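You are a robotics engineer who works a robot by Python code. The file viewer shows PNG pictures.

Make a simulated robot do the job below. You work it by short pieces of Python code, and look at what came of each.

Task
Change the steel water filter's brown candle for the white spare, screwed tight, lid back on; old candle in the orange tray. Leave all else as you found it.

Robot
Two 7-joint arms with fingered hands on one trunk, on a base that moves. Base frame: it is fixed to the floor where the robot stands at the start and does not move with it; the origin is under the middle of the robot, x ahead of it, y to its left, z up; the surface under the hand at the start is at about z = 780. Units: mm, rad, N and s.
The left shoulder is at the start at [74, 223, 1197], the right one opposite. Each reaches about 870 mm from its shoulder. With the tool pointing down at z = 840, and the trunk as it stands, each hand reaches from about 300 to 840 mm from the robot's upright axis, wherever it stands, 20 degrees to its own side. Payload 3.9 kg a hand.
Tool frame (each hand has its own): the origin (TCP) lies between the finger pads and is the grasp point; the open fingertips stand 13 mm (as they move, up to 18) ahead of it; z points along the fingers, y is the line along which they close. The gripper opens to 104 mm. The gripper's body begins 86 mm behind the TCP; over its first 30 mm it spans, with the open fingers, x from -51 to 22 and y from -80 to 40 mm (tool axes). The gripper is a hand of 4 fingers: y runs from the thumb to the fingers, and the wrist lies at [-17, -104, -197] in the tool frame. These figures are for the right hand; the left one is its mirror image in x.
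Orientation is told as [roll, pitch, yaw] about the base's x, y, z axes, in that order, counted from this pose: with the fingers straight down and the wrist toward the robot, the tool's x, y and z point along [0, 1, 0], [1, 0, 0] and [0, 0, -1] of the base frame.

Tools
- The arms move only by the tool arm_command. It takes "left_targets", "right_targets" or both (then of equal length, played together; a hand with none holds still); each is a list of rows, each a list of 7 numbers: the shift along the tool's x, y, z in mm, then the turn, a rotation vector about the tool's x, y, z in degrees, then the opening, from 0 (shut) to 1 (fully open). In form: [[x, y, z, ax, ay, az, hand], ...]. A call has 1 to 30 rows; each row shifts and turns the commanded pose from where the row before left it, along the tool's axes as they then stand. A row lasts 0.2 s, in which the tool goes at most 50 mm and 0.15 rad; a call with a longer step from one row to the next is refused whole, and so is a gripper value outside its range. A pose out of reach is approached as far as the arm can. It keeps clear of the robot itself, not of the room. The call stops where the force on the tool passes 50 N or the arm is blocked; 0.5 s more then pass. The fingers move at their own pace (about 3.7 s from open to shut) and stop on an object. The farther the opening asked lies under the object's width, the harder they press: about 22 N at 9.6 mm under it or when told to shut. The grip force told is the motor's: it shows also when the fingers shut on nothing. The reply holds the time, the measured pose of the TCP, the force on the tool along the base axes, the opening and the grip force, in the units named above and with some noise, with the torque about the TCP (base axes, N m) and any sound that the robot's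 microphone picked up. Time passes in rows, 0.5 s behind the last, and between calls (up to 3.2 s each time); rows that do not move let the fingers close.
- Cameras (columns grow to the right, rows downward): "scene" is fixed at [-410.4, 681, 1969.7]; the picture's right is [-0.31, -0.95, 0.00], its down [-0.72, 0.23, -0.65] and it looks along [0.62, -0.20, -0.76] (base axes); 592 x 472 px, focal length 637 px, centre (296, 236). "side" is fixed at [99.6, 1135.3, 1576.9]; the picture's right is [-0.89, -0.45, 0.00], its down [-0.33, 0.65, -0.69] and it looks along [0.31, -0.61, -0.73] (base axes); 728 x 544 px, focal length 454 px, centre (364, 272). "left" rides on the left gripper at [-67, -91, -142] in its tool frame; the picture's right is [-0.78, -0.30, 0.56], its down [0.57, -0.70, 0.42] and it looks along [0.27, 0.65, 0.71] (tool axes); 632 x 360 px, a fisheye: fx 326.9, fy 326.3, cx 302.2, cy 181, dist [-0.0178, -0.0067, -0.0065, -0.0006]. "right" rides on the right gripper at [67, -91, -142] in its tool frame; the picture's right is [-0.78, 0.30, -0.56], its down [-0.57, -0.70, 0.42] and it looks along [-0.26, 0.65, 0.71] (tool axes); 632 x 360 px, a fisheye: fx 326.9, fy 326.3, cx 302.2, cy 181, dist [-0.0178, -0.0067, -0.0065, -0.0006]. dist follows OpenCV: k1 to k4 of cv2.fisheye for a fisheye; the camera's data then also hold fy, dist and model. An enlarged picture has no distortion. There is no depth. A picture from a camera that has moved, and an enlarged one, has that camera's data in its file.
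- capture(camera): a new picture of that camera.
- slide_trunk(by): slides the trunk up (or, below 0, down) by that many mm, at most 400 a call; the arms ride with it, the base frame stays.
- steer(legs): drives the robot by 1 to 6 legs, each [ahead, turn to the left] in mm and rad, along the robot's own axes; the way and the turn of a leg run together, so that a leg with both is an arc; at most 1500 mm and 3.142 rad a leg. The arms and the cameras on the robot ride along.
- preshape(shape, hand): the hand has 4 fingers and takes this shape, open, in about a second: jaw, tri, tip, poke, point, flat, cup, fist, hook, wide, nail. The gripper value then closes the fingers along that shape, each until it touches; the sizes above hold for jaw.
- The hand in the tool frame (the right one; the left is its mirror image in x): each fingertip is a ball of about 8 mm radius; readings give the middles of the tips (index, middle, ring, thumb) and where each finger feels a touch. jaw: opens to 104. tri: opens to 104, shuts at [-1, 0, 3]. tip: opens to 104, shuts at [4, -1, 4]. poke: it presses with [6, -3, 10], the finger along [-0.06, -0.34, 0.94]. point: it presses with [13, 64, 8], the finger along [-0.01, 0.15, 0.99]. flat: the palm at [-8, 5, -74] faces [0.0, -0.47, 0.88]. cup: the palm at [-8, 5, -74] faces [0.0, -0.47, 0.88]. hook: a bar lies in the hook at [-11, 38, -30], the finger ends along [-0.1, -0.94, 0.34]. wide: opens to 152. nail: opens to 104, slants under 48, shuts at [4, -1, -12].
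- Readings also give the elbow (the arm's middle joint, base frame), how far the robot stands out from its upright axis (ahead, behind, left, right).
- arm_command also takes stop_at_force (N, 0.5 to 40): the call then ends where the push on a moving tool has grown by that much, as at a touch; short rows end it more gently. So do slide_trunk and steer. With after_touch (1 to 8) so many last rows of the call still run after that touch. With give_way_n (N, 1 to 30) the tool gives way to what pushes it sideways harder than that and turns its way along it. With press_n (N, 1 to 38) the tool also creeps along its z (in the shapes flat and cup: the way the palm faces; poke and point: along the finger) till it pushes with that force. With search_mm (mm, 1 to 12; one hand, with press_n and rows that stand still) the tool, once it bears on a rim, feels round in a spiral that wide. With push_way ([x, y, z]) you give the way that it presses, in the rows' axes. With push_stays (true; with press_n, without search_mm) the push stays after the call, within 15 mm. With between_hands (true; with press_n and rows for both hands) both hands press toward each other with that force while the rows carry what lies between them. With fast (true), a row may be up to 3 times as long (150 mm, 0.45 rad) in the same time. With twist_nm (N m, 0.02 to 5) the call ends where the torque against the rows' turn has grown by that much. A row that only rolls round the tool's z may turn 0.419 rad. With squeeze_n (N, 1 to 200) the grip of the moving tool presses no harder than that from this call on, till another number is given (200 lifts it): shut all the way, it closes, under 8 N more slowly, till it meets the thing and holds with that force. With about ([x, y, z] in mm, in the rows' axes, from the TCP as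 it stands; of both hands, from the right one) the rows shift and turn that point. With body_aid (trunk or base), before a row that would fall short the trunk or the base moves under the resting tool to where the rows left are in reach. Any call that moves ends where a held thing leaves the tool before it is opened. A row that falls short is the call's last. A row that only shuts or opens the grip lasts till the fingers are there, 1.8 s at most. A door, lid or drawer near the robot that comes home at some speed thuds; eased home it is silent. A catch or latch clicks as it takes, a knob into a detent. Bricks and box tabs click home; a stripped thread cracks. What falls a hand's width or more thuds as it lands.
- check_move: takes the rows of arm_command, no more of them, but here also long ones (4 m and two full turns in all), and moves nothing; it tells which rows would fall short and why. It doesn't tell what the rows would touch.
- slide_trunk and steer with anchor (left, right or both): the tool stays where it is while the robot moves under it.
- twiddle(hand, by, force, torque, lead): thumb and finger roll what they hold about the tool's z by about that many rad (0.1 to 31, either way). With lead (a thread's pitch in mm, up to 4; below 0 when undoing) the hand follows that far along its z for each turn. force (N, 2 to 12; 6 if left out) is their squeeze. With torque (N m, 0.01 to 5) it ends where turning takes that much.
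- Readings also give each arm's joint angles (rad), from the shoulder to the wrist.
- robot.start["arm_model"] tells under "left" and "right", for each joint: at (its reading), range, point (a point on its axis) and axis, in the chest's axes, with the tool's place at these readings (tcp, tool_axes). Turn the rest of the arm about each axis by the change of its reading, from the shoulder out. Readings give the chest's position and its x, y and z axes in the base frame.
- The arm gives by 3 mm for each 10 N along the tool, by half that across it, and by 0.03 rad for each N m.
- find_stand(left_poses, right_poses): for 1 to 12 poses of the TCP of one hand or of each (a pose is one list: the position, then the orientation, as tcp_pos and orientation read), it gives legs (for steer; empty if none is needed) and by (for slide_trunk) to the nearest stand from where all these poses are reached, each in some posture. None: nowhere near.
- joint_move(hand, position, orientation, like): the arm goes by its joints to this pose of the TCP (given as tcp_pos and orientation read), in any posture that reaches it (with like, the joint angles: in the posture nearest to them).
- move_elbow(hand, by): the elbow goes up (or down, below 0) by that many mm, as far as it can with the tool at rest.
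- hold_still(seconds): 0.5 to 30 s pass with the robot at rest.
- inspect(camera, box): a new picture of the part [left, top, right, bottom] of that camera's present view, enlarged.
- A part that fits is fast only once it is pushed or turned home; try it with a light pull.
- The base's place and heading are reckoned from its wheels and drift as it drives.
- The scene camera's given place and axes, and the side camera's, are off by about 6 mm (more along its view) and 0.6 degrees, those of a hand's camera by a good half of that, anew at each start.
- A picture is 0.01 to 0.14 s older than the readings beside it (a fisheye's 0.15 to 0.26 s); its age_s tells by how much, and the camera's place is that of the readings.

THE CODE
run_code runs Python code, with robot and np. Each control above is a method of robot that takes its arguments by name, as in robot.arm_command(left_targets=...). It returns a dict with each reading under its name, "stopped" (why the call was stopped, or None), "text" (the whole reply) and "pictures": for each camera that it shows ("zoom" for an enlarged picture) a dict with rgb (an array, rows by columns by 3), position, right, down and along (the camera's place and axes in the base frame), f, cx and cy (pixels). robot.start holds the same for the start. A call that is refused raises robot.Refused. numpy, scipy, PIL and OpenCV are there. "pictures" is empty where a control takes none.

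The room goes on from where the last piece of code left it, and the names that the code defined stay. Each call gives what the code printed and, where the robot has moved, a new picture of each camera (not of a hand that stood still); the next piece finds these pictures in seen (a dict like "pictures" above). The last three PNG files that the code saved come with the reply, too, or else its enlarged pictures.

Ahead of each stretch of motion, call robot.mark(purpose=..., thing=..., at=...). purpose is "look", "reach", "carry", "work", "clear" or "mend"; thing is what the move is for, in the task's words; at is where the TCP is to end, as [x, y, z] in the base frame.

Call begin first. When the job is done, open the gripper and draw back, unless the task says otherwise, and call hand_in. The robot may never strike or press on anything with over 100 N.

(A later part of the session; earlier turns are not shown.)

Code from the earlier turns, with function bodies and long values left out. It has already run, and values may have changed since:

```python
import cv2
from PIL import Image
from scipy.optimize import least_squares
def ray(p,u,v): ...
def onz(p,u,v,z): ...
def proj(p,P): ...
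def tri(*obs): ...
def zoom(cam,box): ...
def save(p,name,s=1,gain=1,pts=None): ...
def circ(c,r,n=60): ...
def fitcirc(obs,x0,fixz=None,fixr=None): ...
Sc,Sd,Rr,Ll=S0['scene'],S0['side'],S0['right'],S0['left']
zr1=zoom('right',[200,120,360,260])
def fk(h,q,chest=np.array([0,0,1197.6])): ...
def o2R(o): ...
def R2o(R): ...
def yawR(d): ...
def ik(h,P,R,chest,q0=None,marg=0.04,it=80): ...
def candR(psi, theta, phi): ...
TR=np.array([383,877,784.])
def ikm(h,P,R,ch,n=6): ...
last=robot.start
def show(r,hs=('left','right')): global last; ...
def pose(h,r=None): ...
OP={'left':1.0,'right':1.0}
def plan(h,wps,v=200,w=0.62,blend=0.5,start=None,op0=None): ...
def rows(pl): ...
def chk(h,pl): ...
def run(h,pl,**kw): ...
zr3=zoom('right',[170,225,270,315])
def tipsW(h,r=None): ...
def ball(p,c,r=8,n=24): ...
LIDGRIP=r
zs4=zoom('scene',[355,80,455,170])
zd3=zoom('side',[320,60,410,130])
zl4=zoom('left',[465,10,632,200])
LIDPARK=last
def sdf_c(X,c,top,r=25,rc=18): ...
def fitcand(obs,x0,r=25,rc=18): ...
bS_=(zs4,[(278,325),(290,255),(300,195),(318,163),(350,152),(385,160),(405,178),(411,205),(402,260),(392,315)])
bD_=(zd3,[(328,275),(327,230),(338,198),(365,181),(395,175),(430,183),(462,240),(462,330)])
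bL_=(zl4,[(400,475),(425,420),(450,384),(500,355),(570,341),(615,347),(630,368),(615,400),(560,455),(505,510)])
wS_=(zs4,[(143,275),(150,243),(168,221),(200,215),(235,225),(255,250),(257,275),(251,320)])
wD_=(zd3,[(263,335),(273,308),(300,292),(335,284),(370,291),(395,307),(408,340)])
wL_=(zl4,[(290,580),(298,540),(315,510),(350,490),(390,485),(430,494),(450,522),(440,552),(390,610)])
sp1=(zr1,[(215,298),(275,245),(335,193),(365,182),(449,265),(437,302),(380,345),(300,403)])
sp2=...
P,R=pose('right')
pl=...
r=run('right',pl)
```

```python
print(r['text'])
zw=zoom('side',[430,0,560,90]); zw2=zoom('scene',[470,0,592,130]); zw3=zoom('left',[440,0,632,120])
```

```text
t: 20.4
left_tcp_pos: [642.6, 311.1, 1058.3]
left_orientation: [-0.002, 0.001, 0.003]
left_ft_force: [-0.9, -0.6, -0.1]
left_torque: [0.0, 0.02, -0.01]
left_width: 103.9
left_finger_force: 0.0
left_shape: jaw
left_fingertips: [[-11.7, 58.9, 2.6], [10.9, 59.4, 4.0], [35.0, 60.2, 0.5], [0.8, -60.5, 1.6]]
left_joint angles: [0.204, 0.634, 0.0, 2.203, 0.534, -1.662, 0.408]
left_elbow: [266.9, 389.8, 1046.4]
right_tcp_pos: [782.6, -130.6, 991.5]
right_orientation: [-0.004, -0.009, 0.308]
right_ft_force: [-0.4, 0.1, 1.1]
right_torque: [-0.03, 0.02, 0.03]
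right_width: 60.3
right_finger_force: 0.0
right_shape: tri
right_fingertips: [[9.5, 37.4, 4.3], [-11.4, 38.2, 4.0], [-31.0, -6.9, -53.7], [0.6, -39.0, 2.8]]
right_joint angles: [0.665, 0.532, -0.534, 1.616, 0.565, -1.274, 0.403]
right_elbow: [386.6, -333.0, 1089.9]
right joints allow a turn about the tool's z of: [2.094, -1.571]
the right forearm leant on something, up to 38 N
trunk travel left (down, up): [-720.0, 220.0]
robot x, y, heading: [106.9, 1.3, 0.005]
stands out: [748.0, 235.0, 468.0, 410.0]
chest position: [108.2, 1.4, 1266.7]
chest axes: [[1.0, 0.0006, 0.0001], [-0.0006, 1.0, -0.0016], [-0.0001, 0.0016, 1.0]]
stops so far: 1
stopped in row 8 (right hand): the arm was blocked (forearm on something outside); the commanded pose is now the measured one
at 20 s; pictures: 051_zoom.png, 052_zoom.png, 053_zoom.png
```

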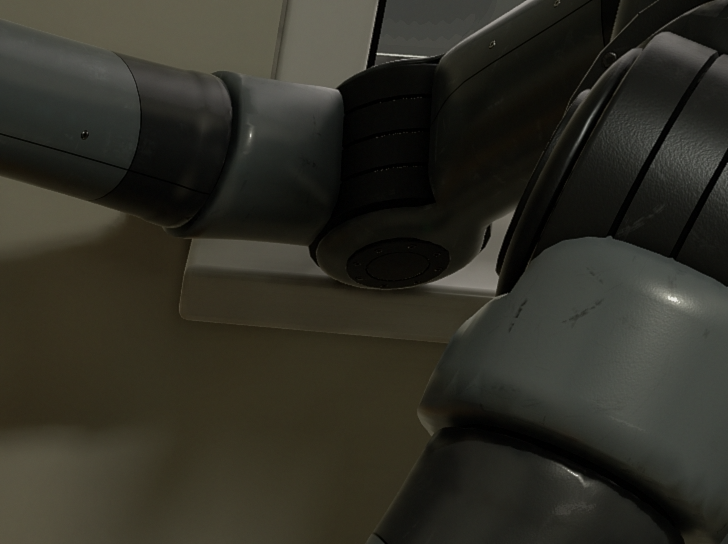

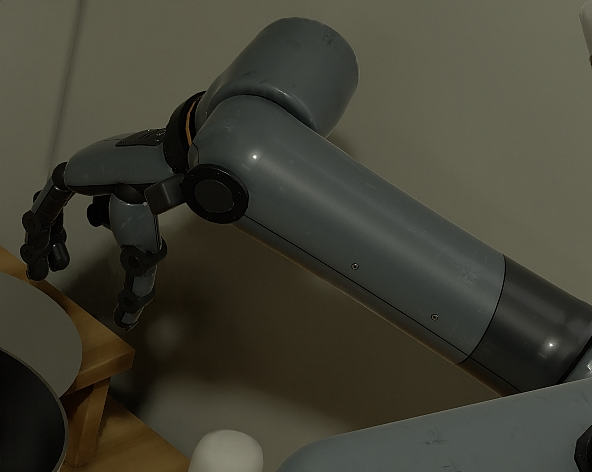

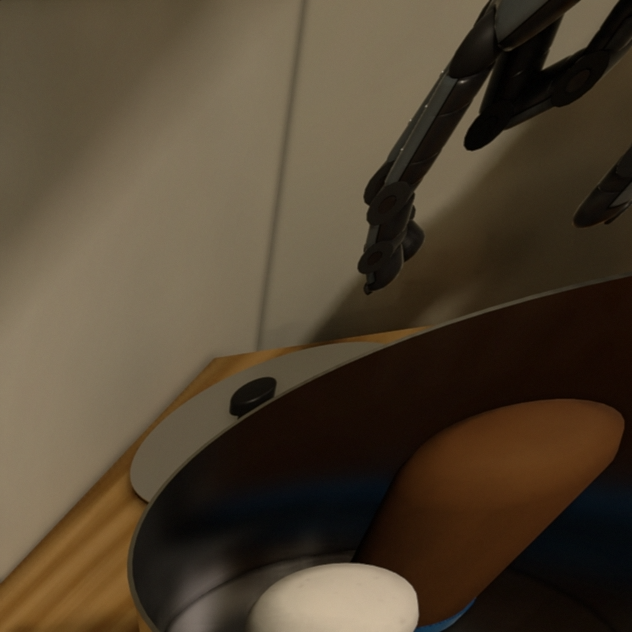

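```python
u=np.array([.972,.235,0]);v=np.array([-.235,.972,0])
# room corner (vertical line) from several views
def vline(obs):
    A=[];b=[]
    for p,a,c in obs:
        o,d=ray(p,a,c);n=np.array([-d[1],d[0]]);n/=np.linalg.norm(n);A.append(n);b.append(n@o[:2])
    return np.linalg.lstsq(np.array(A),np.array(b),rcond=None)[0]
CN=vline([(zw3,262,330),(zw3,302,20),(zw2,72,80),(Sd,303,50),(seen['right'],560,122)]);print('corner',CN,'v',CN@v[:2])
for uv in [(183,270),(181,318),(480,295),(447,343),(273,70)]:
    o,d=ray(zw,*uv)
    print(uv,[ (o+d*((vv-o@v)/(d@v))).round() for vv in (-490,-470,-440,-410)])
print('elbow v',np.array(last['right_elbow'])@v)
def sim(h,pl,q0=None,ch=None,verbose=True):
    q=np.array(last[h+'_joint angles']) if q0 is None else np.array(q0);ch=np.array(last['chest position']) if ch is None else ch;out=[]
    for P,R,o in pl:
        q,e=ik(h,P,R,ch,q,marg=0.0);pts=fk(h,q,ch)[2];out.append((q,e,pts))
        if verbose:print(P.round(),'q',q,'e',round(e),'elbow',pts[3].round(),'v',round(pts[3]@v),'wrist',pts[5].round())
    return out
st=pose('right',LIDPARK)
pl0=plan('right',[(st[0]+[0,0,50],None,0.55,130),(*pose('right'),0.58)],start=st,op0=.5)
_=sim('right',pl0,LIDPARK['right_joint angles']);print('actual',last['right_joint angles'])
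st=pose('right',LIDGRIP)
pl0=plan('right',[(st[0]+[0,0,48],None,0),([815,-60,1115],yawR(18),0,230),(*pose('right',LIDPARK),0)],start=st,op0=0)
print(sim('right',pl0,LIDGRIP['right_joint angles'],verbose=False)[-1][0],'actual',LIDPARK['right_joint angles'])
```

```text
corner [1034.93 -247.1 ] v -483.3883987570096
(183, 270) [array([ 508., -381., 1007.]), array([ 503., -362., 1015.]), array([ 495., -333., 1026.]), array([ 487., -304., 1036.])]
(181, 318) [array([ 505., -382.,  981.]), array([ 500., -363.,  988.]), array([ 492., -334., 1000.]), array([ 485., -305., 1011.])]
(480, 295) [array([ 346., -421., 1008.]), array([ 343., -401., 1015.]), array([ 338., -371., 1026.]), array([ 333., -341., 1037.])]
(447, 343) [array([ 357., -418.,  980.]), array([ 354., -398.,  988.]), array([ 349., -368.,  999.]), array([ 344., -339., 1011.])]
(273, 70) [array([ 477., -389., 1114.]), array([ 472., -369., 1120.]), array([ 465., -340., 1129.]), array([ 458., -311., 1138.])]
elbow v -414.527
[865. -70. 936.] q [ 0.95  0.28 -0.68  0.98  0.54 -1.01  0.42] e 0 elbow [ 443. -241. 1125.] v -338 wrist [ 769. -113. 1133.]
[865. -70. 942.] q [ 0.95  0.29 -0.67  1.    0.55 -1.02  0.42] e 0 elbow [ 443. -242. 1126.] v -340 wrist [ 769. -113. 1138.]
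[865. -70. 957.] q [ 0.96  0.3  -0.66  1.03  0.55 -1.06  0.42] e 0 elbow [ 445. -245. 1129.] v -343 wrist [ 768. -113. 1154.]
[857. -76. 976.] q [ 0.94  0.34 -0.64  1.13  0.56 -1.12  0.43] e 0 elbow [ 442. -258. 1127.] v -354 wrist [ 761. -119. 1172.]
[837. -91. 987.] q [ 0.86  0.4  -0.61  1.29  0.55 -1.19  0.43] e 0 elbow [ 430. -281. 1116.] v -374 wrist [ 741. -135. 1183.]
[ 809. -112.  990.] q [ 0.76  0.48 -0.58  1.48  0.56 -1.24  0.42] e 0 elbow [ 408. -310. 1100.] v -397 wrist [ 712. -158. 1186.]
[ 789. -126.  991.] q [ 0.69  0.52 -0.56  1.58  0.57 -1.26  0.42] e 0 elbow [ 393. -327. 1092.] v -411 wrist [ 693. -173. 1187.]
[ 783. -131.  992.] q [ 0.67  0.54 -0.55  1.62  0.57 -1.27  0.41] e 0 elbow [ 388. -333. 1089.] v -415 wrist [ 686. -178. 1187.]
actual [0.665, 0.532, -0.534, 1.616, 0.565, -1.274, 0.403]
[ 0.95  0.29 -0.68  0.99  0.55 -1.01  0.42] actual [0.946, 0.284, -0.677, 0.99, 0.545, -1.014, 0.421]
at 20 s; pictures: none, as the robot has not moved
```

```python
def swivel(h,q,dz,ch=None):
    ch=np.array(last['chest position']) if ch is None else ch
    q=np.array(q);P,R,pts,_=fk(h,q,ch);z0=pts[3][2]
    for i in range(200):
        p,Rc,pts,axs=fk(h,q,ch);J=np.r_[np.cross(axs,p-pts).T/300,axs.T];n=np.linalg.svd(J)[2][-1]
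        g=fk(h,q+0.01*n,ch)[2][3][2]-pts[3][2]
        if abs(g)<0.02 or abs(pts[3][2]-z0)>=abs(dz):break
        q,e=ik(h,P,R,ch,q+0.01*n*np.sign(g*dz),marg=0)
    return q,fk(h,q,ch)[2][3]
pA=plan('right',[([798,-112,998],yawR(15),None,80)],blend=0.3)
qA=sim('right',pA)[-1][0]
for dz in (-30,-40,-50):
    qB,el=swivel('right',qA,dz);print(dz,qB,el)
    pB=plan('right',[([700,-195,985],yawR(12),0.58,200),([679,-207.5,950],None,0.58,130),([679,-207.5,888],None,None),([679,-207.5,1000],None,None),([670,-120,1170],None,None),([639,41,1170],None,None),([639,41,1003],yawR(60),None),([639,41,1003],yawR(-10),None),([639,41,1100],None,None),([865,-70,1000],yawR(15),None),([865,-70,936],None,None)],start=pA[-1][:2])
    o=sim('right',pB,qB,verbose=False)
    for (P,_,_),(q,e,pts) in list(zip(pB,o))[::5]:print('  ',P.round(),q,round(e),pts[3].round(),round(pts[3]@v))
```

```text
[ 783. -131.  992.] q [ 0.67  0.53 -0.54  1.62  0.56 -1.28  0.41] e 0 elbow [ 387. -331. 1087.] v -413 wrist [ 686. -178. 1187.]
[ 785. -128.  992.] q [ 0.68  0.52 -0.54  1.61  0.56 -1.28  0.41] e 0 elbow [ 389. -328. 1088.] v -411 wrist [ 688. -175. 1188.]
[ 790. -121.  995.] q [ 0.7   0.5  -0.55  1.58  0.55 -1.29  0.43] e 0 elbow [ 396. -322. 1091.] v -406 wrist [ 694. -167. 1191.]
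[ 796. -115.  997.] q [ 0.73  0.49 -0.56  1.55  0.53 -1.29  0.45] e 0 elbow [ 402. -314. 1094.] v -400 wrist [ 699. -158. 1194.]
[ 798. -112.  998.] q [ 0.74  0.48 -0.56  1.53  0.53 -1.29  0.46] e 0 elbow [ 404. -312. 1096.] v -398 wrist [ 701. -155. 1195.]
-30 [ 0.68  0.24 -0.33  1.49  0.32 -1.38  0.27] [ 393.04 -256.74 1065.45]
   [ 798. -112.  998.] [ 0.68  0.24 -0.33  1.49  0.32 -1.38  0.27] 0 [ 393. -257. 1065.] -342
   [ 697. -196.  973.] [ 0.29  0.35 -0.23  1.94  0.31 -1.47  0.23] 0 [ 295. -308. 1013.] -369
   [ 679. -206.  973.] [ 0.23  0.36 -0.21  2.01  0.32 -1.48  0.22] 0 [ 278. -314. 1009.] -371
   [ 670. -128. 1147.] [ 0.65  0.29 -0.24  2.09  0.36 -1.95  0.42] 0 [ 389. -274. 1066.] -358
   [ 641.   33. 1159.] [ 0.85  0.15 -0.57  1.98  0.32 -1.97  0.72] 0 [ 424. -212. 1096.] -305
   [ 639.   41. 1043.] [ 0.62  0.28 -0.61  1.97  0.59 -1.56  0.19] 0 [ 378. -263. 1053.] -345
   [ 639.   41. 1003.] [ 0.53  0.25 -0.69  1.95  0.37 -1.5   0.37] 0 [ 354. -259. 1034.] -335
   [ 639.   41. 1003.] [ 0.53  0.1  -0.78  1.86 -0.05 -1.72  0.9 ] 0 [ 348. -215. 1027.] -291
   [ 667.   27. 1086.] [ 0.72  0.02 -0.64  1.8  -0.05 -1.92  0.92] 0 [ 390. -184. 1062.] -270
   [ 828.  -52. 1016.] [ 0.86  0.2  -0.47  1.29  0.32 -1.34  0.46] 0 [ 429. -229. 1103.] -324
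-40 [ 0.67  0.02 -0.12  1.45  0.12 -1.42  0.08] [ 385.11 -200.15 1055.84]
   [ 798. -112.  998.] [ 0.67  0.02 -0.12  1.45  0.12 -1.42  0.08] 0 [ 385. -200. 1056.] -285
   [ 697. -196.  973.] [ 0.3   0.05 -0.07  1.9   0.11 -1.54 -0.01] 0 [ 295. -229.  999.] -291
   [ 679. -206.  973.] [ 0.25  0.06 -0.06  1.97  0.12 -1.56 -0.03] 0 [ 280. -232.  994.] -291
   [ 670. -128. 1147.] [ 0.66 -0.   -0.12  2.04  0.06 -2.    0.16] 0 [ 382. -194. 1053.] -279
   [ 641.   33. 1159.] [ 0.85  0.15 -0.57  1.98  0.32 -1.97  0.72] 0 [ 424. -212. 1096.] -305
   [ 639.   41. 1043.] [ 0.62  0.28 -0.61  1.97  0.59 -1.56  0.19] 0 [ 378. -263. 1053.] -345
   [ 639.   41. 1003.] [ 0.53  0.25 -0.69  1.95  0.37 -1.5   0.37] 0 [ 354. -259. 1034.] -335
   [ 639.   41. 1003.] [ 0.53  0.1  -0.78  1.86 -0.05 -1.72  0.9 ] 0 [ 348. -215. 1027.] -291
   [ 667.   27. 1086.] [ 0.72  0.02 -0.64  1.8  -0.05 -1.92  0.92] 0 [ 390. -184. 1062.] -270
   [ 828.  -52. 1016.] [ 0.86  0.2  -0.47  1.29  0.32 -1.34  0.46] 0 [ 429. -229. 1103.] -324
-50 [ 0.67  0.02 -0.12  1.45  0.12 -1.42  0.08] [ 385.11 -200.15 1055.84]
   [ 798. -112.  998.] [ 0.67  0.02 -0.12  1.45  0.12 -1.42  0.08] 0 [ 385. -200. 1056.] -285
   [ 697. -196.  973.] [ 0.3   0.05 -0.07  1.9   0.11 -1.54 -0.01] 0 [ 295. -229.  999.] -291
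   [ 679. -206.  973.] [ 0.25  0.06 -0.06  1.97  0.12 -1.56 -0.03] 0 [ 280. -232.  994.] -291
   [ 670. -128. 1147.] [ 0.66 -0.   -0.12  2.04  0.06 -2.    0.16] 0 [ 382. -194. 1053.] -279
   [ 641.   33. 1159.] [ 0.85  0.15 -0.57  1.98  0.32 -1.97  0.72] 0 [ 424. -212. 1096.] -305
   [ 639.   41. 1043.] [ 0.62  0.28 -0.61  1.97  0.59 -1.56  0.19] 0 [ 378. -263. 1053.] -345
   [ 639.   41. 1003.] [ 0.53  0.25 -0.69  1.95  0.37 -1.5   0.37] 0 [ 354. -259. 1034.] -335
   [ 639.   41. 1003.] [ 0.53  0.1  -0.78  1.86 -0.05 -1.72  0.9 ] 0 [ 348. -215. 1027.] -291
   [ 667.   27. 1086.] [ 0.72  0.02 -0.64  1.8  -0.05 -1.92  0.92] 0 [ 390. -184. 1062.] -270
   [ 828.  -52. 1016.] [ 0.86  0.2  -0.47  1.29  0.32 -1.34  0.46] 0 [ 429. -229. 1103.] -324
at 20 s; pictures: none, as the robot has not moved
```

```python
robot.mark(purpose='mend',thing="right elbow, away from the window sill",at=[798,-112,998])
r=run('right',pA)
if not r['stopped']:
    show(robot.move_elbow(hand='right',by=-38),('right',))
```

```text
t 21.8 stopped None chest [107.9, -0.7, 1265.7] base [106.9, 1.3, 0.005] out [764.0, 235.0, 467.0, 392.0]
right pos [798.6, -113.6, 995.2] ori [ 0.2  0.  15.4] F [0.3, -0.6, 0.3] T [-0.03, -0.03, 0.01] w 60.3 ff 0.0
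   tips [[9.5, 37.4, 4.3], [-11.4, 38.2, 4.0], [-31.0, -6.9, -53.7], [0.6, -39.0, 2.8]] q [0.737, 0.478, -0.56, 1.531, 0.536, -1.286, 0.454] elbow [404.0, -313.4, 1093.8]
   right joints allow a turn about the tool's z of [1.92, -1.396]
   the right forearm leant on something, up to 9 N 
   stops so far 1
t 22.8 stopped None chest [107.9, -0.3, 1265.6] base [106.9, 1.3, 0.005] out [764.0, 235.0, 467.0, 315.0]
right pos [798.0, -114.3, 997.4] ori [ 0.3 -0.1 14.7] F [-0.4, 0.5, -1.0] T [0.01, -0.05, -0.01] w 60.3 ff 0.0
   tips [[9.5, 37.4, 4.3], [-11.4, 38.2, 4.0], [-31.0, -6.9, -53.7], [0.6, -39.0, 2.8]] q [0.667, 0.197, -0.284, 1.482, 0.283, -1.389, 0.227] elbow [390.6, -245.1, 1061.1]
   stops so far 1
at 23 s; pictures: scene, right, side
```

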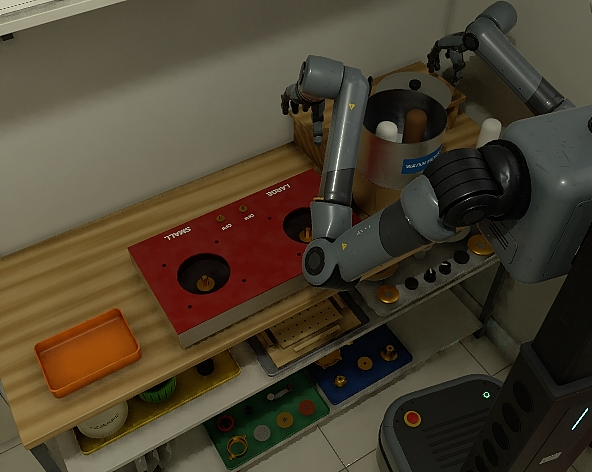

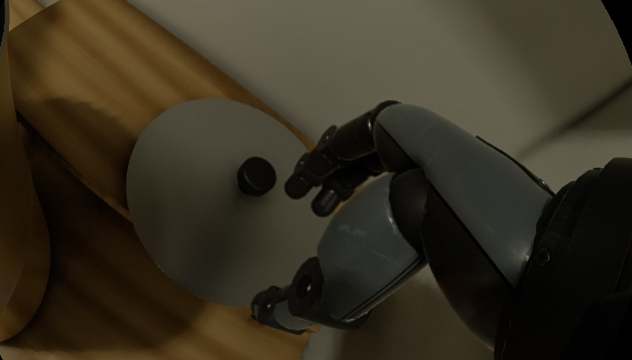

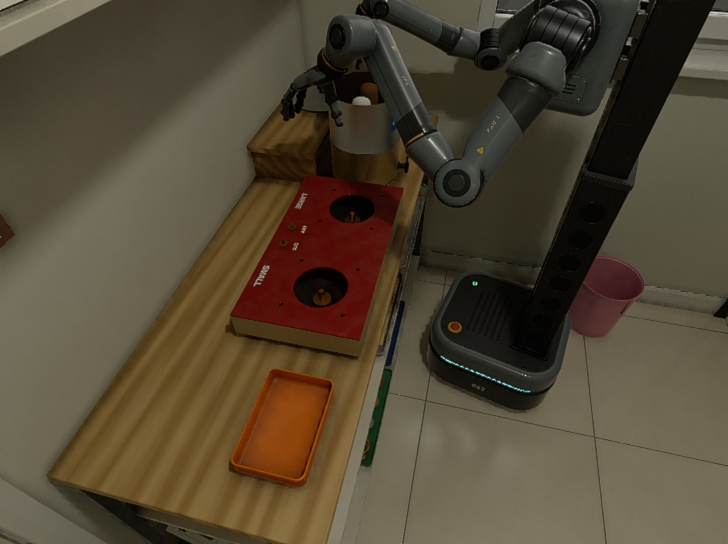

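```python
im=Rr['rgb'][320:360,370:480];Image.fromarray(np.clip(cv2.resize(im,None,fx=6,fy=6,interpolation=cv2.INTER_CUBIC)*2.,0,255).astype(np.uint8)).save('a.png')
X,e=tri((Rr,397,349),(zw,184,268));print(X,e,X@v)
for yw in (10,0,-12):
  for extra in (0,-10):
    q0=last['right_joint angles'] if extra==0 else swivel('right',last['right_joint angles'],extra)[0]
    pB=plan('right',[([700,-195,985],yawR(yw),0.58,200),([679,-207.5,950],None,0.58,130),([679,-207.5,888],None,None),([679,-207.5,1000],None,None)])
    o=sim('right',pB,q0,verbose=False);print(yw,extra,min(p[3]@v for _,_,p in o),o[-1][2][3])
zh1=zoom('scene',[415,5,515,95])
```

```text
[ 472.39 -256.08 1055.23] [1.7, 1.7] -359.92258849976827
10 0 -357.13096005260854 [ 291.18 -297.02 1006.8 ]
10 -10 -294.074928247268 [ 293.49 -231.59  997.53]
0 0 -345.8170905075705 [ 290.97 -285.43 1003.69]
0 -10 -286.798848503382 [ 290.66 -220.38  996.29]
-12 0 -333.0486739686238 [ 293.88 -270.84 1001.82]
-12 -10 -286.798848503382 [ 290.36 -207.13  996.62]
at 23 s; pictures: a.png
```

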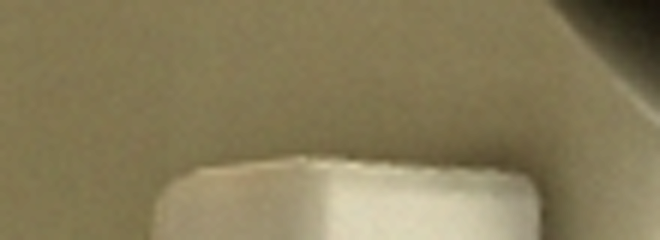

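```python
for a,b in [((424,346.5),(184,268)),((396,349),(181,319))]:
    X,e=tri((Rr,*a),(zw,*b));print(X,e,X@v)
print(onz(Rr,459,349,1036)@v)
def ontool(p,h,a,b,x,r=None):
    P,R=pose(h,r);o,d=ray(p,a,b);o=R.T@(o-P);d=R.T@d;return o+d*(x-o[0])/d[0]
zh1=zoom('scene',[415,15,495,90]);save(zh1,'a.png',gain=2,pts=np.vstack([ball(zh1,t) for t in tipsW('right')]))
zh2=zoom('left',[470,0,590,40]);save(zh2,'b.png',gain=2,pts=np.vstack([ball(zh2,t) for t in tipsW('right')]))
zh3=zoom('side',[270,30,380,135]);save(zh3,'c.png',gain=2,pts=np.vstack([ball(zh3,t) for t in tipsW('left')]))
```

```text
[ 488.08 -305.19 1037.24] [0.8, 0.8] -411.3418476032538
[ 486.32 -302.62 1011.77] [2.3, 2.3] -408.43132527115984
-466.85557876716604
at 23 s; pictures: a.png, b.png, c.png
```

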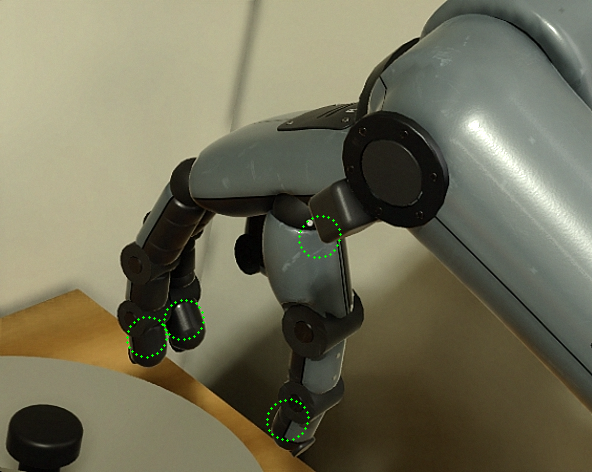

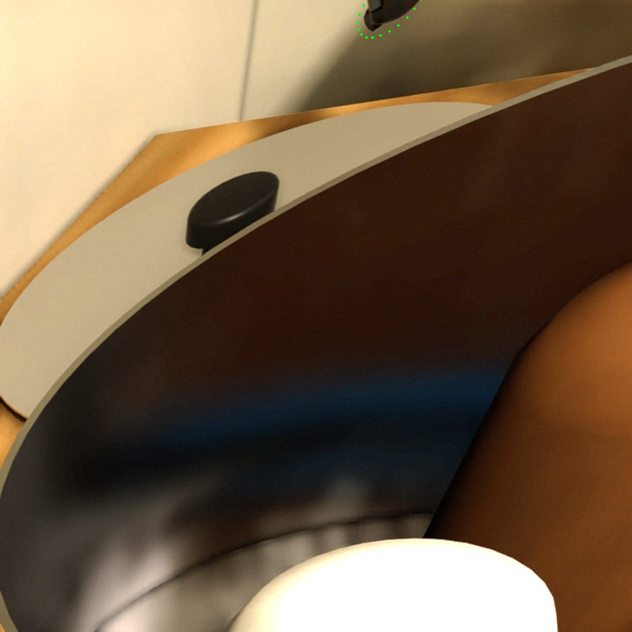

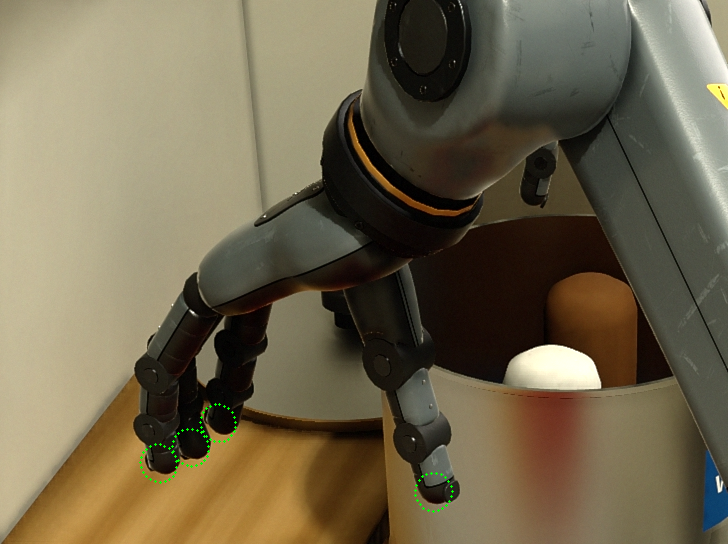

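```python
for nm,a,b,x in [('tip',149,350,10),('dip',129,315,19),('pip',137,263,21),('mcp',185,180,22),('ttip',291,433,0),('tip j',294,405,10),('tmcp',305,330,13)]:print(nm,ontool(zh1,'right',a-2,b-9,x))
def sillgap(pts):
    # least gap of the right arm's links to the sill and the wall
    g=1e9
    for a,b,ra,rb in [(pts[1],pts[3],60,68),(pts[3],pts[5],68,50)]:
        for t in np.linspace(0,1,11):
            p=a+(b-a)*t;rr=ra+(rb-ra)*t
            dv=max(p@v+410,0);dz=max(p[2]-1037,1012-p[2],0);du=max(p@u-403,0)
            g=min(g,np.sqrt(dv*dv+dz*dz+du*du)-rr,p@v+467-rr)
    return g
robot.mark(purpose='mend',thing="right elbow, away from the window sill",at=[798,-114,997])
show(robot.move_elbow(hand='right',by=-15),('right',))
pB=plan('right',[([700,-195,985],yawR(8),0.58,200),([679,-207.5,950],None,0.58,130)])
o=sim('right',pB);print([round(sillgap(p)) for _,_,p in o])
```

```text
tip [10.   35.98  5.38]
dip [ 19.    42.24 -11.24]
pip [ 21.    41.32 -37.17]
mcp [ 22.    23.16 -85.42]
ttip [  0.   -39.95   4.64]
tip j [ 10.   -46.78 -16.71]
tmcp [ 13.   -46.29 -52.6 ]
t 23.6 stopped None chest [108.0, -1.2, 1265.5] base [106.9, 1.3, 0.005] out [764.0, 235.0, 466.0, 301.0]
right pos [798.3, -114.6, 997.2] ori [ 0.1  0.  14.8] F [-0.5, 0.5, 0.2] T [0.03, 0.0, 0.02] w 60.3 ff 0.0
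   tips [[9.5, 37.4, 4.3], [-11.4, 38.2, 4.0], [-31.0, -6.9, -53.7], [0.6, -39.0, 2.8]] q [0.665, 0.152, -0.244, 1.471, 0.239, -1.4, 0.19] elbow [389.8, -232.9, 1057.9]
   stops so far 1
[ 798. -115.  997.] q [ 0.67  0.15 -0.25  1.47  0.24 -1.4   0.19] e 0 elbow [ 390. -236. 1058.] v -321 wrist [ 702. -158. 1194.]
[ 792. -119.  996.] q [ 0.65  0.15 -0.24  1.5   0.23 -1.41  0.19] e 0 elbow [ 385. -238. 1054.] v -322 wrist [ 695. -162. 1193.]
[ 776. -133.  994.] q [ 0.59  0.17 -0.23  1.59  0.22 -1.44  0.2 ] e 0 elbow [ 371. -245. 1043.] v -326 wrist [ 679. -173. 1191.]
[ 751. -153.  991.] q [ 0.49  0.18 -0.22  1.71  0.2  -1.48  0.21] e 0 elbow [ 349. -255. 1028.] v -330 wrist [ 652. -191. 1188.]
[ 724. -175.  987.] q [ 0.4   0.2  -0.2   1.83  0.18 -1.51  0.21] e 0 elbow [ 324. -264. 1015.] v -333 wrist [ 624. -209. 1184.]
[ 703. -192.  979.] q [ 0.32  0.21 -0.18  1.91  0.17 -1.52  0.2 ] e 0 elbow [ 302. -271. 1005.] v -335 wrist [ 602. -224. 1175.]
[ 688. -202.  965.] q [ 0.25  0.21 -0.18  1.95  0.17 -1.5   0.19] e 0 elbow [ 282. -275.  998.] v -334 wrist [ 587. -233. 1162.]
[ 681. -206.  954.] q [ 0.21  0.22 -0.18  1.96  0.16 -1.47  0.18] e 0 elbow [ 271. -277.  994.] v -333 wrist [ 580. -237. 1151.]
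[ 679. -208.  950.] q [ 0.2   0.22 -0.18  1.96  0.16 -1.46  0.18] e 0 elbow [ 267. -277.  993.] v -333 wrist [ 578. -239. 1147.]
[24, 22, 17, 12, 9, 6, 5, 4, 4]
at 24 s; pictures: scene, side
```

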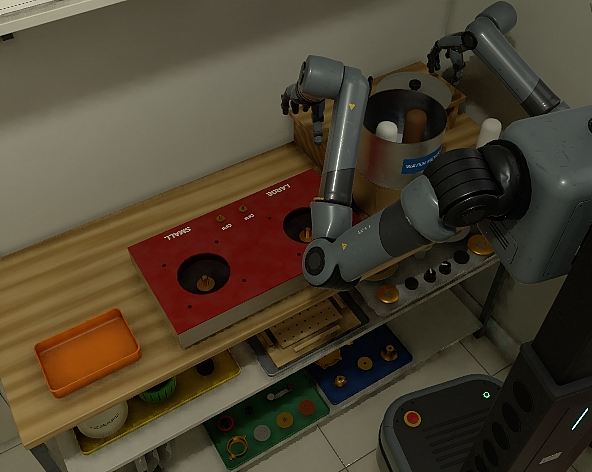

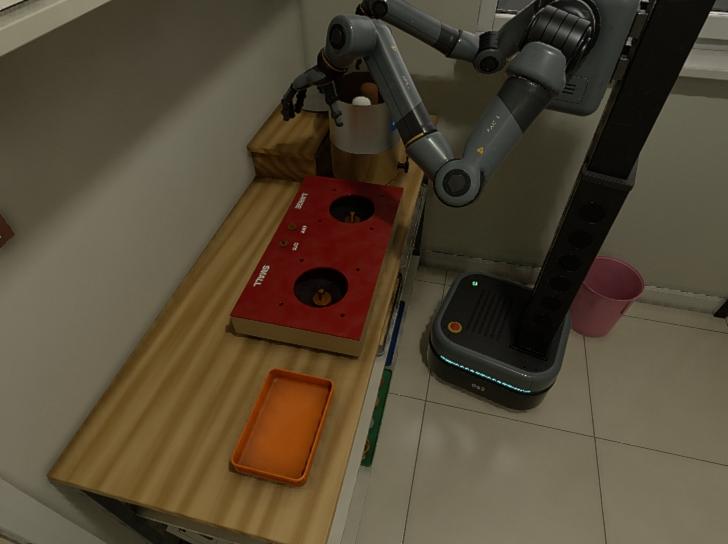

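```python
CB=np.array([639,41.])
pL=plan('left',[([642,235,1092],yawR(-8),0.85,220),([639,55,1088],yawR(-28),0.6,230),([*CB,1060],yawR(-28),0.6,100)])
o=sim('left',pL);chk('left',pL)
pT=pL+plan('left',[([*CB,1006],None,None),(None,yawR(46),None),([*CB,1180],yawR(10),None)],start=pL[-1][:2],op0=.6)[1:]
o=sim('left',pT[len(pL):],o[-1][0]);chk('left',pT)
```

```text
[ 643.  310. 1060.] q [ 0.2   0.64  0.01  2.2   0.54 -1.66  0.41] e 0 elbow [ 267.  390. 1045.] v 316 wrist [ 538.  327. 1256.]
[ 643.  302. 1063.] q [ 0.22  0.63 -0.01  2.21  0.54 -1.67  0.41] e 0 elbow [ 270.  389. 1045.] v 314 wrist [ 538.  320. 1260.]
[ 642.  278. 1073.] q [ 0.26  0.63 -0.04  2.23  0.55 -1.71  0.42] e 0 elbow [ 282.  385. 1047.] v 308 wrist [ 539.  301. 1270.]
[ 642.  240. 1085.] q [ 0.32  0.61 -0.11  2.25  0.56 -1.74  0.44] e 0 elbow [ 300.  377. 1050.] v 296 wrist [ 541.  270. 1281.]
[ 641.  197. 1090.] q [ 0.39  0.58 -0.2   2.26  0.57 -1.76  0.46] e 0 elbow [ 318.  366. 1053.] v 282 wrist [ 543.  236. 1287.]
[ 641.  152. 1090.] q [ 0.44  0.55 -0.3   2.25  0.56 -1.75  0.47] e 0 elbow [ 334.  353. 1054.] v 265 wrist [ 546.  199. 1287.]
[ 640.  107. 1089.] q [ 0.51  0.51 -0.39  2.22  0.56 -1.74  0.47] e 0 elbow [ 350.  337. 1057.] v 245 wrist [ 549.  162. 1286.]
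[ 639.   71. 1084.] q [ 0.55  0.47 -0.46  2.19  0.54 -1.72  0.48] e 0 elbow [ 361.  323. 1058.] v 229 wrist [ 553.  132. 1281.]
[ 639.   50. 1074.] q [ 0.56  0.44 -0.52  2.16  0.52 -1.68  0.48] e 0 elbow [ 364.  315. 1056.] v 220 wrist [ 554.  113. 1270.]
[ 639.   43. 1064.] q [ 0.55  0.44 -0.54  2.15  0.5  -1.66  0.48] e 0 elbow [ 361.  313. 1054.] v 219 wrist [ 554.  107. 1260.]
[ 639.   41. 1060.] q [ 0.55  0.44 -0.55  2.14  0.49 -1.65  0.48] e 0 elbow [ 360.  312. 1052.] v 219 wrist [ 555.  105. 1257.]
10 rows: every row is in reach
left fingertips at the last pose, as now bent (base frame): [[684.0, 2.0, 1057.0], [696.0, 22.0, 1056.0], [708.0, 43.0, 1060.0], [585.0, 69.0, 1059.0]]
[ 639.   41. 1052.] q [ 0.53  0.44 -0.56  2.14  0.48 -1.63  0.48] e 0 elbow [ 356.  314. 1050.] v 221 wrist [ 555.  105. 1248.]
[ 639.   41. 1032.] q [ 0.49  0.44 -0.59  2.13  0.45 -1.58  0.48] e 0 elbow [ 346.  316. 1044.] v 226 wrist [ 554.  104. 1229.]
[ 639.   41. 1013.] q [ 0.46  0.44 -0.62  2.11  0.38 -1.55  0.53] e 0 elbow [ 337.  316. 1037.] v 228 wrist [ 551.   99. 1209.]
[ 639.   41. 1006.] q [ 0.45  0.42 -0.65  2.1   0.29 -1.57  0.62] e 0 elbow [ 334.  311. 1033.] v 223 wrist [ 546.   91. 1203.]
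[ 639.   41. 1006.] q [ 0.45  0.39 -0.67  2.09  0.21 -1.62  0.72] e 0 elbow [ 334.  302. 1031.] v 215 wrist [ 540.   79. 1203.]
[ 639.   41. 1006.] q [ 0.46  0.36 -0.7   2.07  0.13 -1.68  0.82] e 0 elbow [ 336.  292. 1028.] v 205 wrist [ 536.   67. 1203.]
[ 639.   41. 1006.] q [ 0.47  0.32 -0.71  2.04  0.06 -1.74  0.92] e 0 elbow [ 338.  282. 1027.] v 195 wrist [ 534.   55. 1203.]
[ 639.   41. 1006.] q [ 0.48  0.29 -0.73  2.01 -0.01 -1.8   1.01] e 0 elbow [ 340.  271. 1026.] v 183 wrist [ 533.   42. 1203.]
[ 639.   41. 1006.] q [ 0.49  0.25 -0.74  1.97 -0.06 -1.86  1.1 ] e 0 elbow [ 343.  260. 1025.] v 172 wrist [ 534.   29. 1203.]
[ 639.   41. 1006.] q [ 0.51  0.21 -0.75  1.93 -0.12 -1.92  1.19] e 0 elbow [ 346.  247. 1026.] v 159 wrist [ 536.   17. 1203.]
[ 639.   41. 1006.] q [ 0.52  0.17 -0.75  1.88 -0.16 -1.98  1.27] e 0 elbow [ 349.  235. 1027.] v 147 wrist [ 540.    5. 1203.]
[ 639.   41. 1006.] q [ 0.49  0.04 -0.69  1.81 -0.32 -2.01  1.26] e 0 elbow [ 337.  201. 1020.] v 116 wrist [ 545.   -7. 1203.]
[ 639.   41. 1010.] q [ 0.45 -0.1  -0.61  1.74 -0.5  -2.    1.21] e 0 elbow [ 323.  164. 1017.] v 83 wrist [ 549.  -15. 1207.]
[ 639.   41. 1027.] q [ 0.46 -0.17 -0.56  1.74 -0.58 -2.01  1.13] e 0 elbow [ 321.  146. 1021.] v 66 wrist [ 549.  -15. 1224.]
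[ 639.   41. 1056.] q [ 0.49 -0.21 -0.51  1.78 -0.6  -2.01  0.99] e 0 elbow [ 325.  134. 1027.] v 54 wrist [ 544.   -6. 1253.]
[ 639.   41. 1089.] q [ 0.53 -0.27 -0.45  1.82 -0.62 -2.01  0.81] e 0 elbow [ 330.  119. 1036.] v 38 wrist [ 539.    5. 1286.]
[ 639.   41. 1122.] q [ 0.58 -0.34 -0.38  1.85 -0.64 -2.01  0.62] e 0 elbow [ 337.   99. 1050.] v 17 wrist [ 536.   18. 1319.]
[ 639.   41. 1153.] q [ 0.65 -0.4  -0.29  1.87 -0.65 -2.01  0.46] e 2 elbow [ 344.   82. 1066.] v -2 wrist [ 534.   29. 1348.]
[ 639.   41. 1173.] q [ 0.7  -0.4  -0.26  1.88 -0.61 -2.01  0.38] e 9 elbow [ 352.   80. 1073.] v -5 wrist [ 534.   38. 1362.]
[ 639.   41. 1180.] q [ 0.71 -0.4  -0.24  1.88 -0.6  -2.01  0.36] e 12 elbow [ 355.   80. 1075.] v -6 wrist [ 534.   40. 1367.]
30 rows: every row is in reach
left fingertips at the last pose, as now bent (base frame): [[698.0, 39.0, 1177.0], [695.0, 62.0, 1176.0], [691.0, 85.0, 1180.0], [579.0, 30.0, 1179.0]]
at 24 s; pictures: scene, side
```

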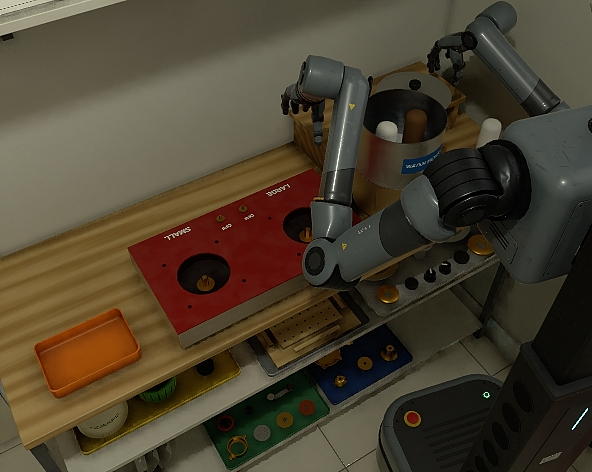

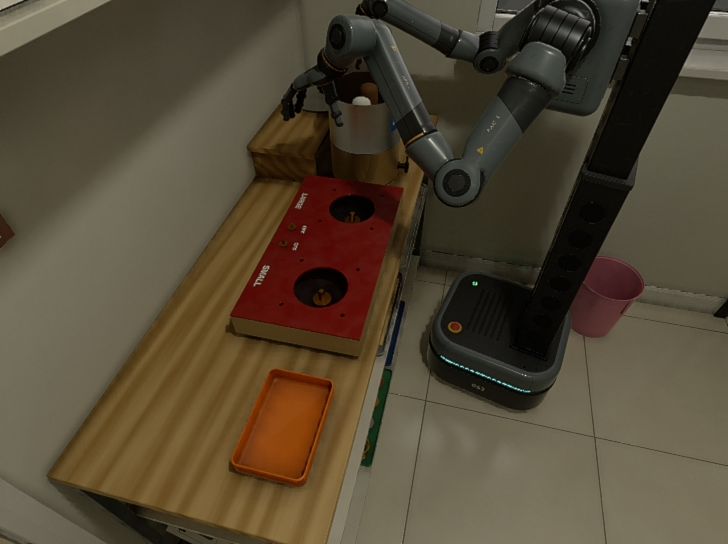

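```python
HS=np.array([(-10,38,4,8),(11,38,4,8),(0,-38,3,8),(-11,42,-37,11),(11,42,-37,11),(33,25,-45,11),(30,-7,-54,8),(-11,23,-85,14),(11,23,-85,14),(36,23,-85,15),(0,-46,-17,11),(0,-46,-52,13),(0,-35,-90,22),(14,-10,-110,37),(17,-40,-125,40),(17,-71,-153,42),(17,-104,-197,62),(-67,-91,-142,20)],float)
def boxd(p,u0,u1,v0,v1,z1):
    a=p@u;b=p@v
    return np.sqrt(np.maximum(np.maximum(u0-a,a-u1),0)**2+np.maximum(np.maximum(v0-b,b-v1),0)**2+np.maximum(p[:,2]-z1,0)**2)
def traygap(P,R,pts):
    p=HS[:,:3]@R.T+P;rr=HS[:,3]
    p=np.vstack([p,[pts[3]+(pts[5]-pts[3])*t for t in np.linspace(0,1,8)]]);rr=np.r_[rr,[66]*8]
    a=abs(p@u-578);b=abs(p@v-762);ins=np.minimum(64-a,96-b)
    dh=np.where(ins>0,ins,np.hypot(np.maximum(a-64,0),np.maximum(b-96,0)))
    return min((boxd(p,481,755,95,601,862)-rr).min(),(np.hypot(dh,np.maximum(p[:,2]-818,0))-rr).min(),(p[:,2]-784-rr).min())
for tz in (1210,1265,1310,1350):
    ch=np.array([108,0,tz]);res=[]
    for psi in (75,85,95,103):
      for th in (20,28,36,45):
        for phi in (-90,-70,-50,-30):
            R=candR(psi,th,phi);d=np.array([np.cos(np.radians(psi)),np.sin(np.radians(psi)),0])
            B=TR+d*45+[0,0,25*np.cos(np.radians(th))];P=B-R[:,2]*89
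            q,e=ik('left',P,R,ch,[0.6,1.0,0.3,0.9,0,-0.5,-1.0],it=40)
            if e<1.5:
                g=traygap(P,R,fk('left',q,ch)[2])
                if g>8:res.append((psi,th,phi,round(g),round(float(q[3]),2)))
    print(tz,res)
```

```text
1210 [(75, 36, -90, 18, 1.1), (75, 45, -90, 33, 0.89), (75, 45, -70, 38, 1.08), (75, 45, -50, 19, 1.11), (85, 36, -90, 17, 1.08), (85, 45, -90, 34, 1.08), (85, 45, -70, 36, 0.95), (85, 45, -50, 19, 1.01), (95, 36, -90, 17, 0.8), (95, 45, -90, 35, 0.82), (95, 45, -70, 37, 0.72), (95, 45, -50, 19, 0.84), (103, 45, -70, 37, 0.14), (103, 45, -50, 19, 0.62)]
1265 [(75, 36, -90, 18, 0.94), (75, 45, -90, 33, 0.94), (75, 45, -70, 38, 0.93), (75, 45, -50, 19, 0.93), (85, 36, -90, 17, 0.84), (85, 45, -90, 34, 0.85), (85, 45, -70, 36, 0.76), (85, 45, -50, 19, 0.82), (95, 36, -90, 17, 0.35), (95, 45, -70, 37, 0.32), (95, 45, -50, 19, 0.59), (103, 45, -50, 19, 0.33)]
1310 [(75, 36, -90, 18, 0.71), (75, 45, -90, 33, 0.73), (75, 45, -70, 38, 0.74), (75, 45, -50, 19, 0.73), (85, 36, -90, 17, 0.4), (85, 45, -90, 34, 0.56), (85, 45, -70, 36, 0.44), (85, 45, -50, 19, 0.56), (95, 45, -50, 20, 0.35)]
1350 [(75, 36, -90, 18, 0.25), (75, 45, -90, 33, 0.29), (75, 45, -70, 38, 0.38), (75, 45, -50, 19, 0.42), (85, 45, -50, 20, 0.35)]
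at 24 s; pictures: none, as the robot has not moved
```

```python
robot.mark(purpose='reach',thing="brown candle",at=[639,41,1006])
show(robot.slide_trunk(by=45),())
show(robot.preshape(shape='tri',hand='left'),('left',))
pL=plan('left',[([639,55,1090],yawR(-26),0.6,230),([*CB,1060],yawR(-26),0.6,100)])
r=run('left',pL)
```

```text
t 24.8 stopped None chest [108.4, 0.1, 1312.1] base [106.9, 1.3, 0.005] out [764.0, 235.0, 466.0, 299.0]
   stops so far 1
t 25.7 stopped None chest [108.1, 0.1, 1312.1] base [106.9, 1.3, 0.005] out [763.0, 235.0, 466.0, 300.0]
left pos [643.2, 310.3, 1104.1] ori [0.  0.1 0.2] F [0.3, 0.6, 0.4] T [-0.01, 0.03, -0.02] w 104.0 ff 0.1
   tips [[-11.7, 58.9, 2.6], [10.9, 59.4, 4.0], [30.3, -7.6, -50.7], [0.8, -60.5, 1.6]] q [0.202, 0.632, 0.0, 2.203, 0.532, -1.658, 0.405] elbow [266.9, 390.9, 1093.9]
   stops so far 1
t 28.2 stopped None chest [108.2, -0.1, 1312.1] base [106.9, 1.3, 0.005] out [763.0, 235.0, 384.0, 300.0]
left pos [638.9, 41.0, 1061.6] ori [  0.1  -0.1 -26.3] F [1.1, 0.0, 0.8] T [0.01, 0.0, 0.0] w 62.9 ff 0.1
   tips [[-9.9, 38.6, 3.7], [10.2, 39.6, 3.3], [30.2, -6.9, -53.5], [0.4, -38.7, 3.6]] q [0.456, 0.414, -0.604, 2.107, 0.384, -1.559, 0.478] elbow [331.9, 310.9, 1079.3]
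   left joints allow a turn about the tool's z of [3.142, -1.047]
   stops so far 1
at 28 s; pictures: scene, right, left, side
```

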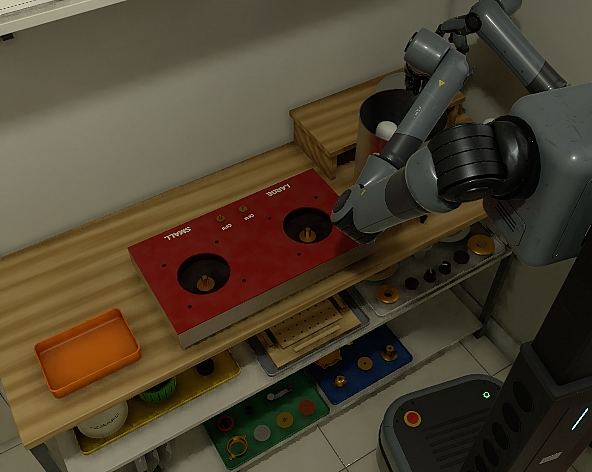

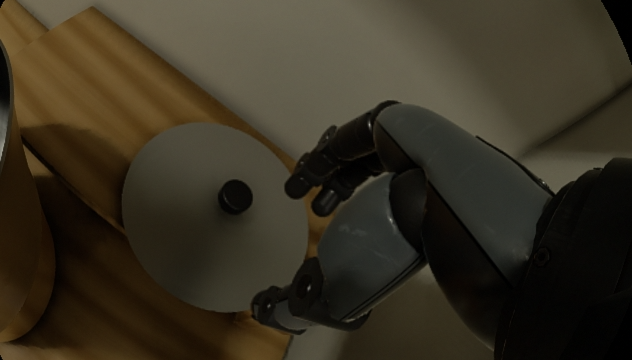

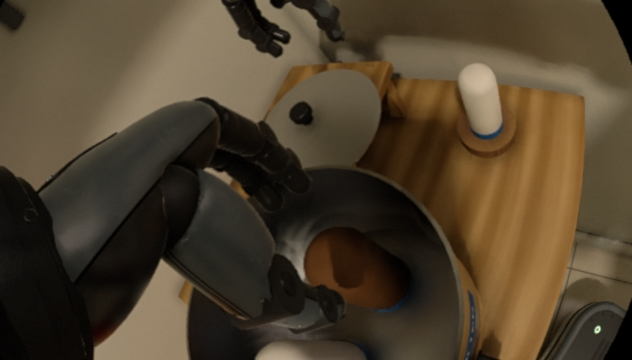

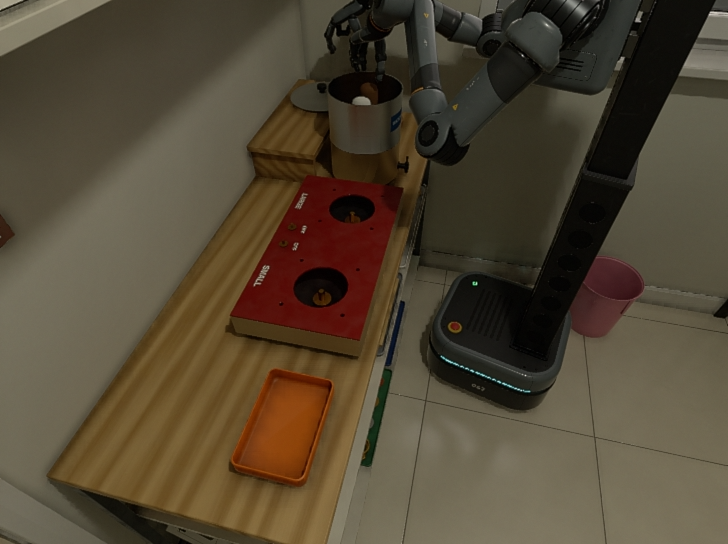

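```python
S4=dict(seen);R4=last
zl6=zoom('left',[240,140,480,360])
save(zl6,'a.png',gain=2.5,pts=np.vstack([circ([*CB,1010],25),circ([*CB,928],25),circ([628,84.5,1042],99,120)]+[ball(zl6,t) for t in tipsW('left')]))
zd4=zoom('side',[315,25,425,125]);save(zd4,'b.png',gain=2,pts=np.vstack([circ([*CB,1010],25)]+[ball(zd4,t) for t in tipsW('left')]))
FREF=zoom('side',[320,100,420,190]);save(FREF,'c.png',gain=1.6)
```

```text
at 28 s; pictures: a.png, b.png, c.png
```

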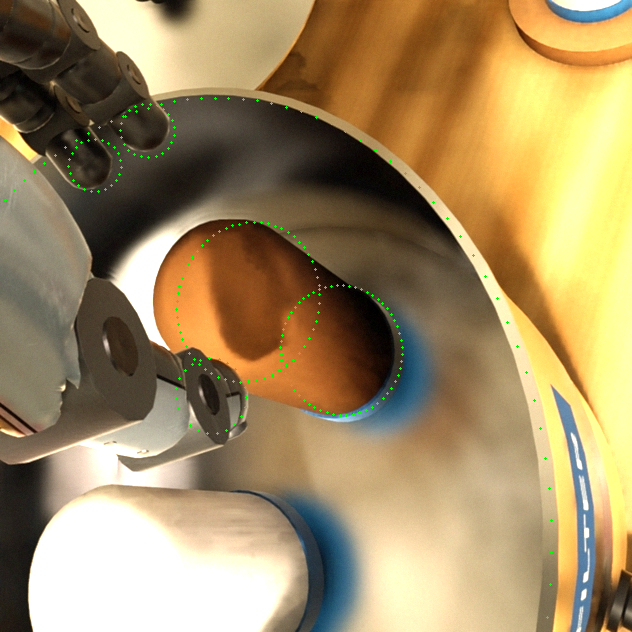

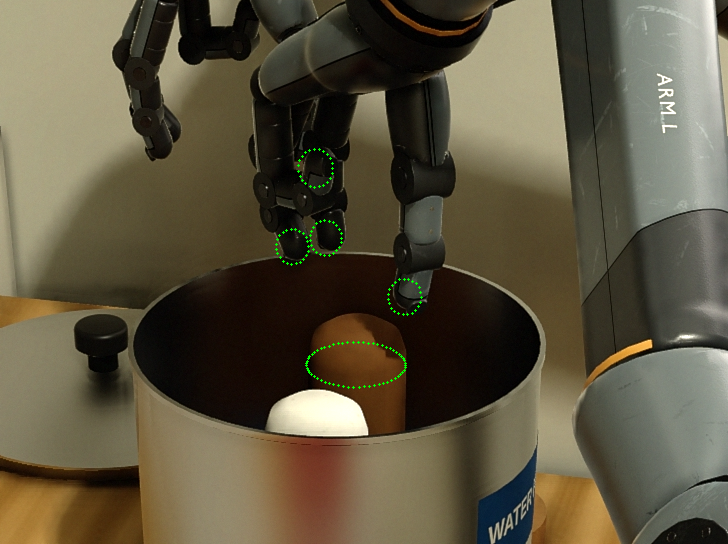

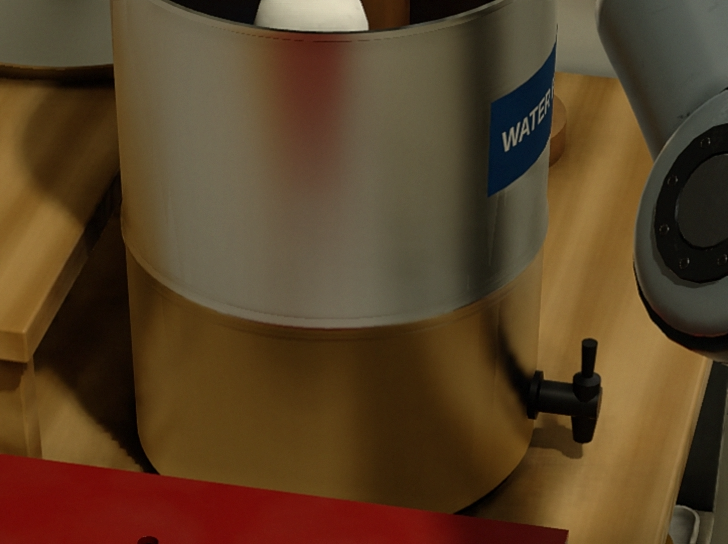

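```python
pl=plan('left',[([638.7,41,1005.5],yawR(-26),0.6,55)],blend=0.3)
r=run('left',pl)
if not r['stopped'] and np.linalg.norm(r['left_ft_force'])<4:
    r=robot.arm_command(left_targets=[[0,0,0,0,0,0,0.3]]*3);OP['left']=0.3;show(r,('left',))
def gripc(h,r=None):
    r=r or last;t=np.array(r[h+'_fingertips'])[[0,1,3]]
    s=least_squares(lambda x:np.r_[np.linalg.norm(t[:,:2]-x[:2],axis=1)-x[2],0.3*(x[0]-(t[0,0]+t[1,0]+2*t[2,0])/4)],[0,0,31]).x
    P,R=pose(h,r);return P+R@np.array([s[0],s[1],0]),s
print(gripc('left'))
```

```text
t 30.0 stopped None chest [108.2, -0.1, 1312.1] base [106.9, 1.3, 0.005] out [763.0, 235.0, 390.0, 300.0]
left pos [637.5, 39.4, 1005.0] ori [  0.1   0.  -26. ] F [-0.9, 0.3, 0.7] T [0.0, 0.02, -0.01] w 62.9 ff 0.0
   tips [[-9.9, 38.6, 3.7], [10.2, 39.6, 3.3], [30.2, -6.9, -53.5], [0.4, -38.7, 3.6]] q [0.365, 0.422, -0.663, 2.044, 0.307, -1.415, 0.475] elbow [309.6, 315.3, 1068.2]
   left joints allow a turn about the tool's z of [2.967, -1.396]
   stops so far 1
t 31.7 stopped None chest [108.5, -0.3, 1312.1] base [106.9, 1.3, 0.005] out [764.0, 235.0, 390.0, 300.0]
left pos [638.2, 39.2, 1004.8] ori [  0.1  -0.1 -25.8] F [0.9, -0.8, 0.5] T [-0.05, -0.07, -0.01] w 38.9 ff 18.4
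   tips [[-9.0, 28.0, 4.3], [10.7, 30.3, 3.5], [29.7, -7.0, -61.9], [0.3, -28.4, 3.8]] q [0.365, 0.422, -0.663, 2.044, 0.307, -1.414, 0.475] elbow [309.6, 315.3, 1068.2]
   left_mean force [1.07, -0.83, 0.04]
   left_touch [[-7.9, 22.9, 3.5], [10.0, 24.7, 3.6], None, [0.8, -24.6, 2.2]]
   right_mean force [-0.09, 0.13, -0.19]
   left joints allow a turn about the tool's z of [2.967, -1.396]
   stops so far 1
(array([ 640.64,   41.45, 1004.81]), array([ 3.09,  1.21, 29.73]))
at 32 s; pictures: scene, left, side
```

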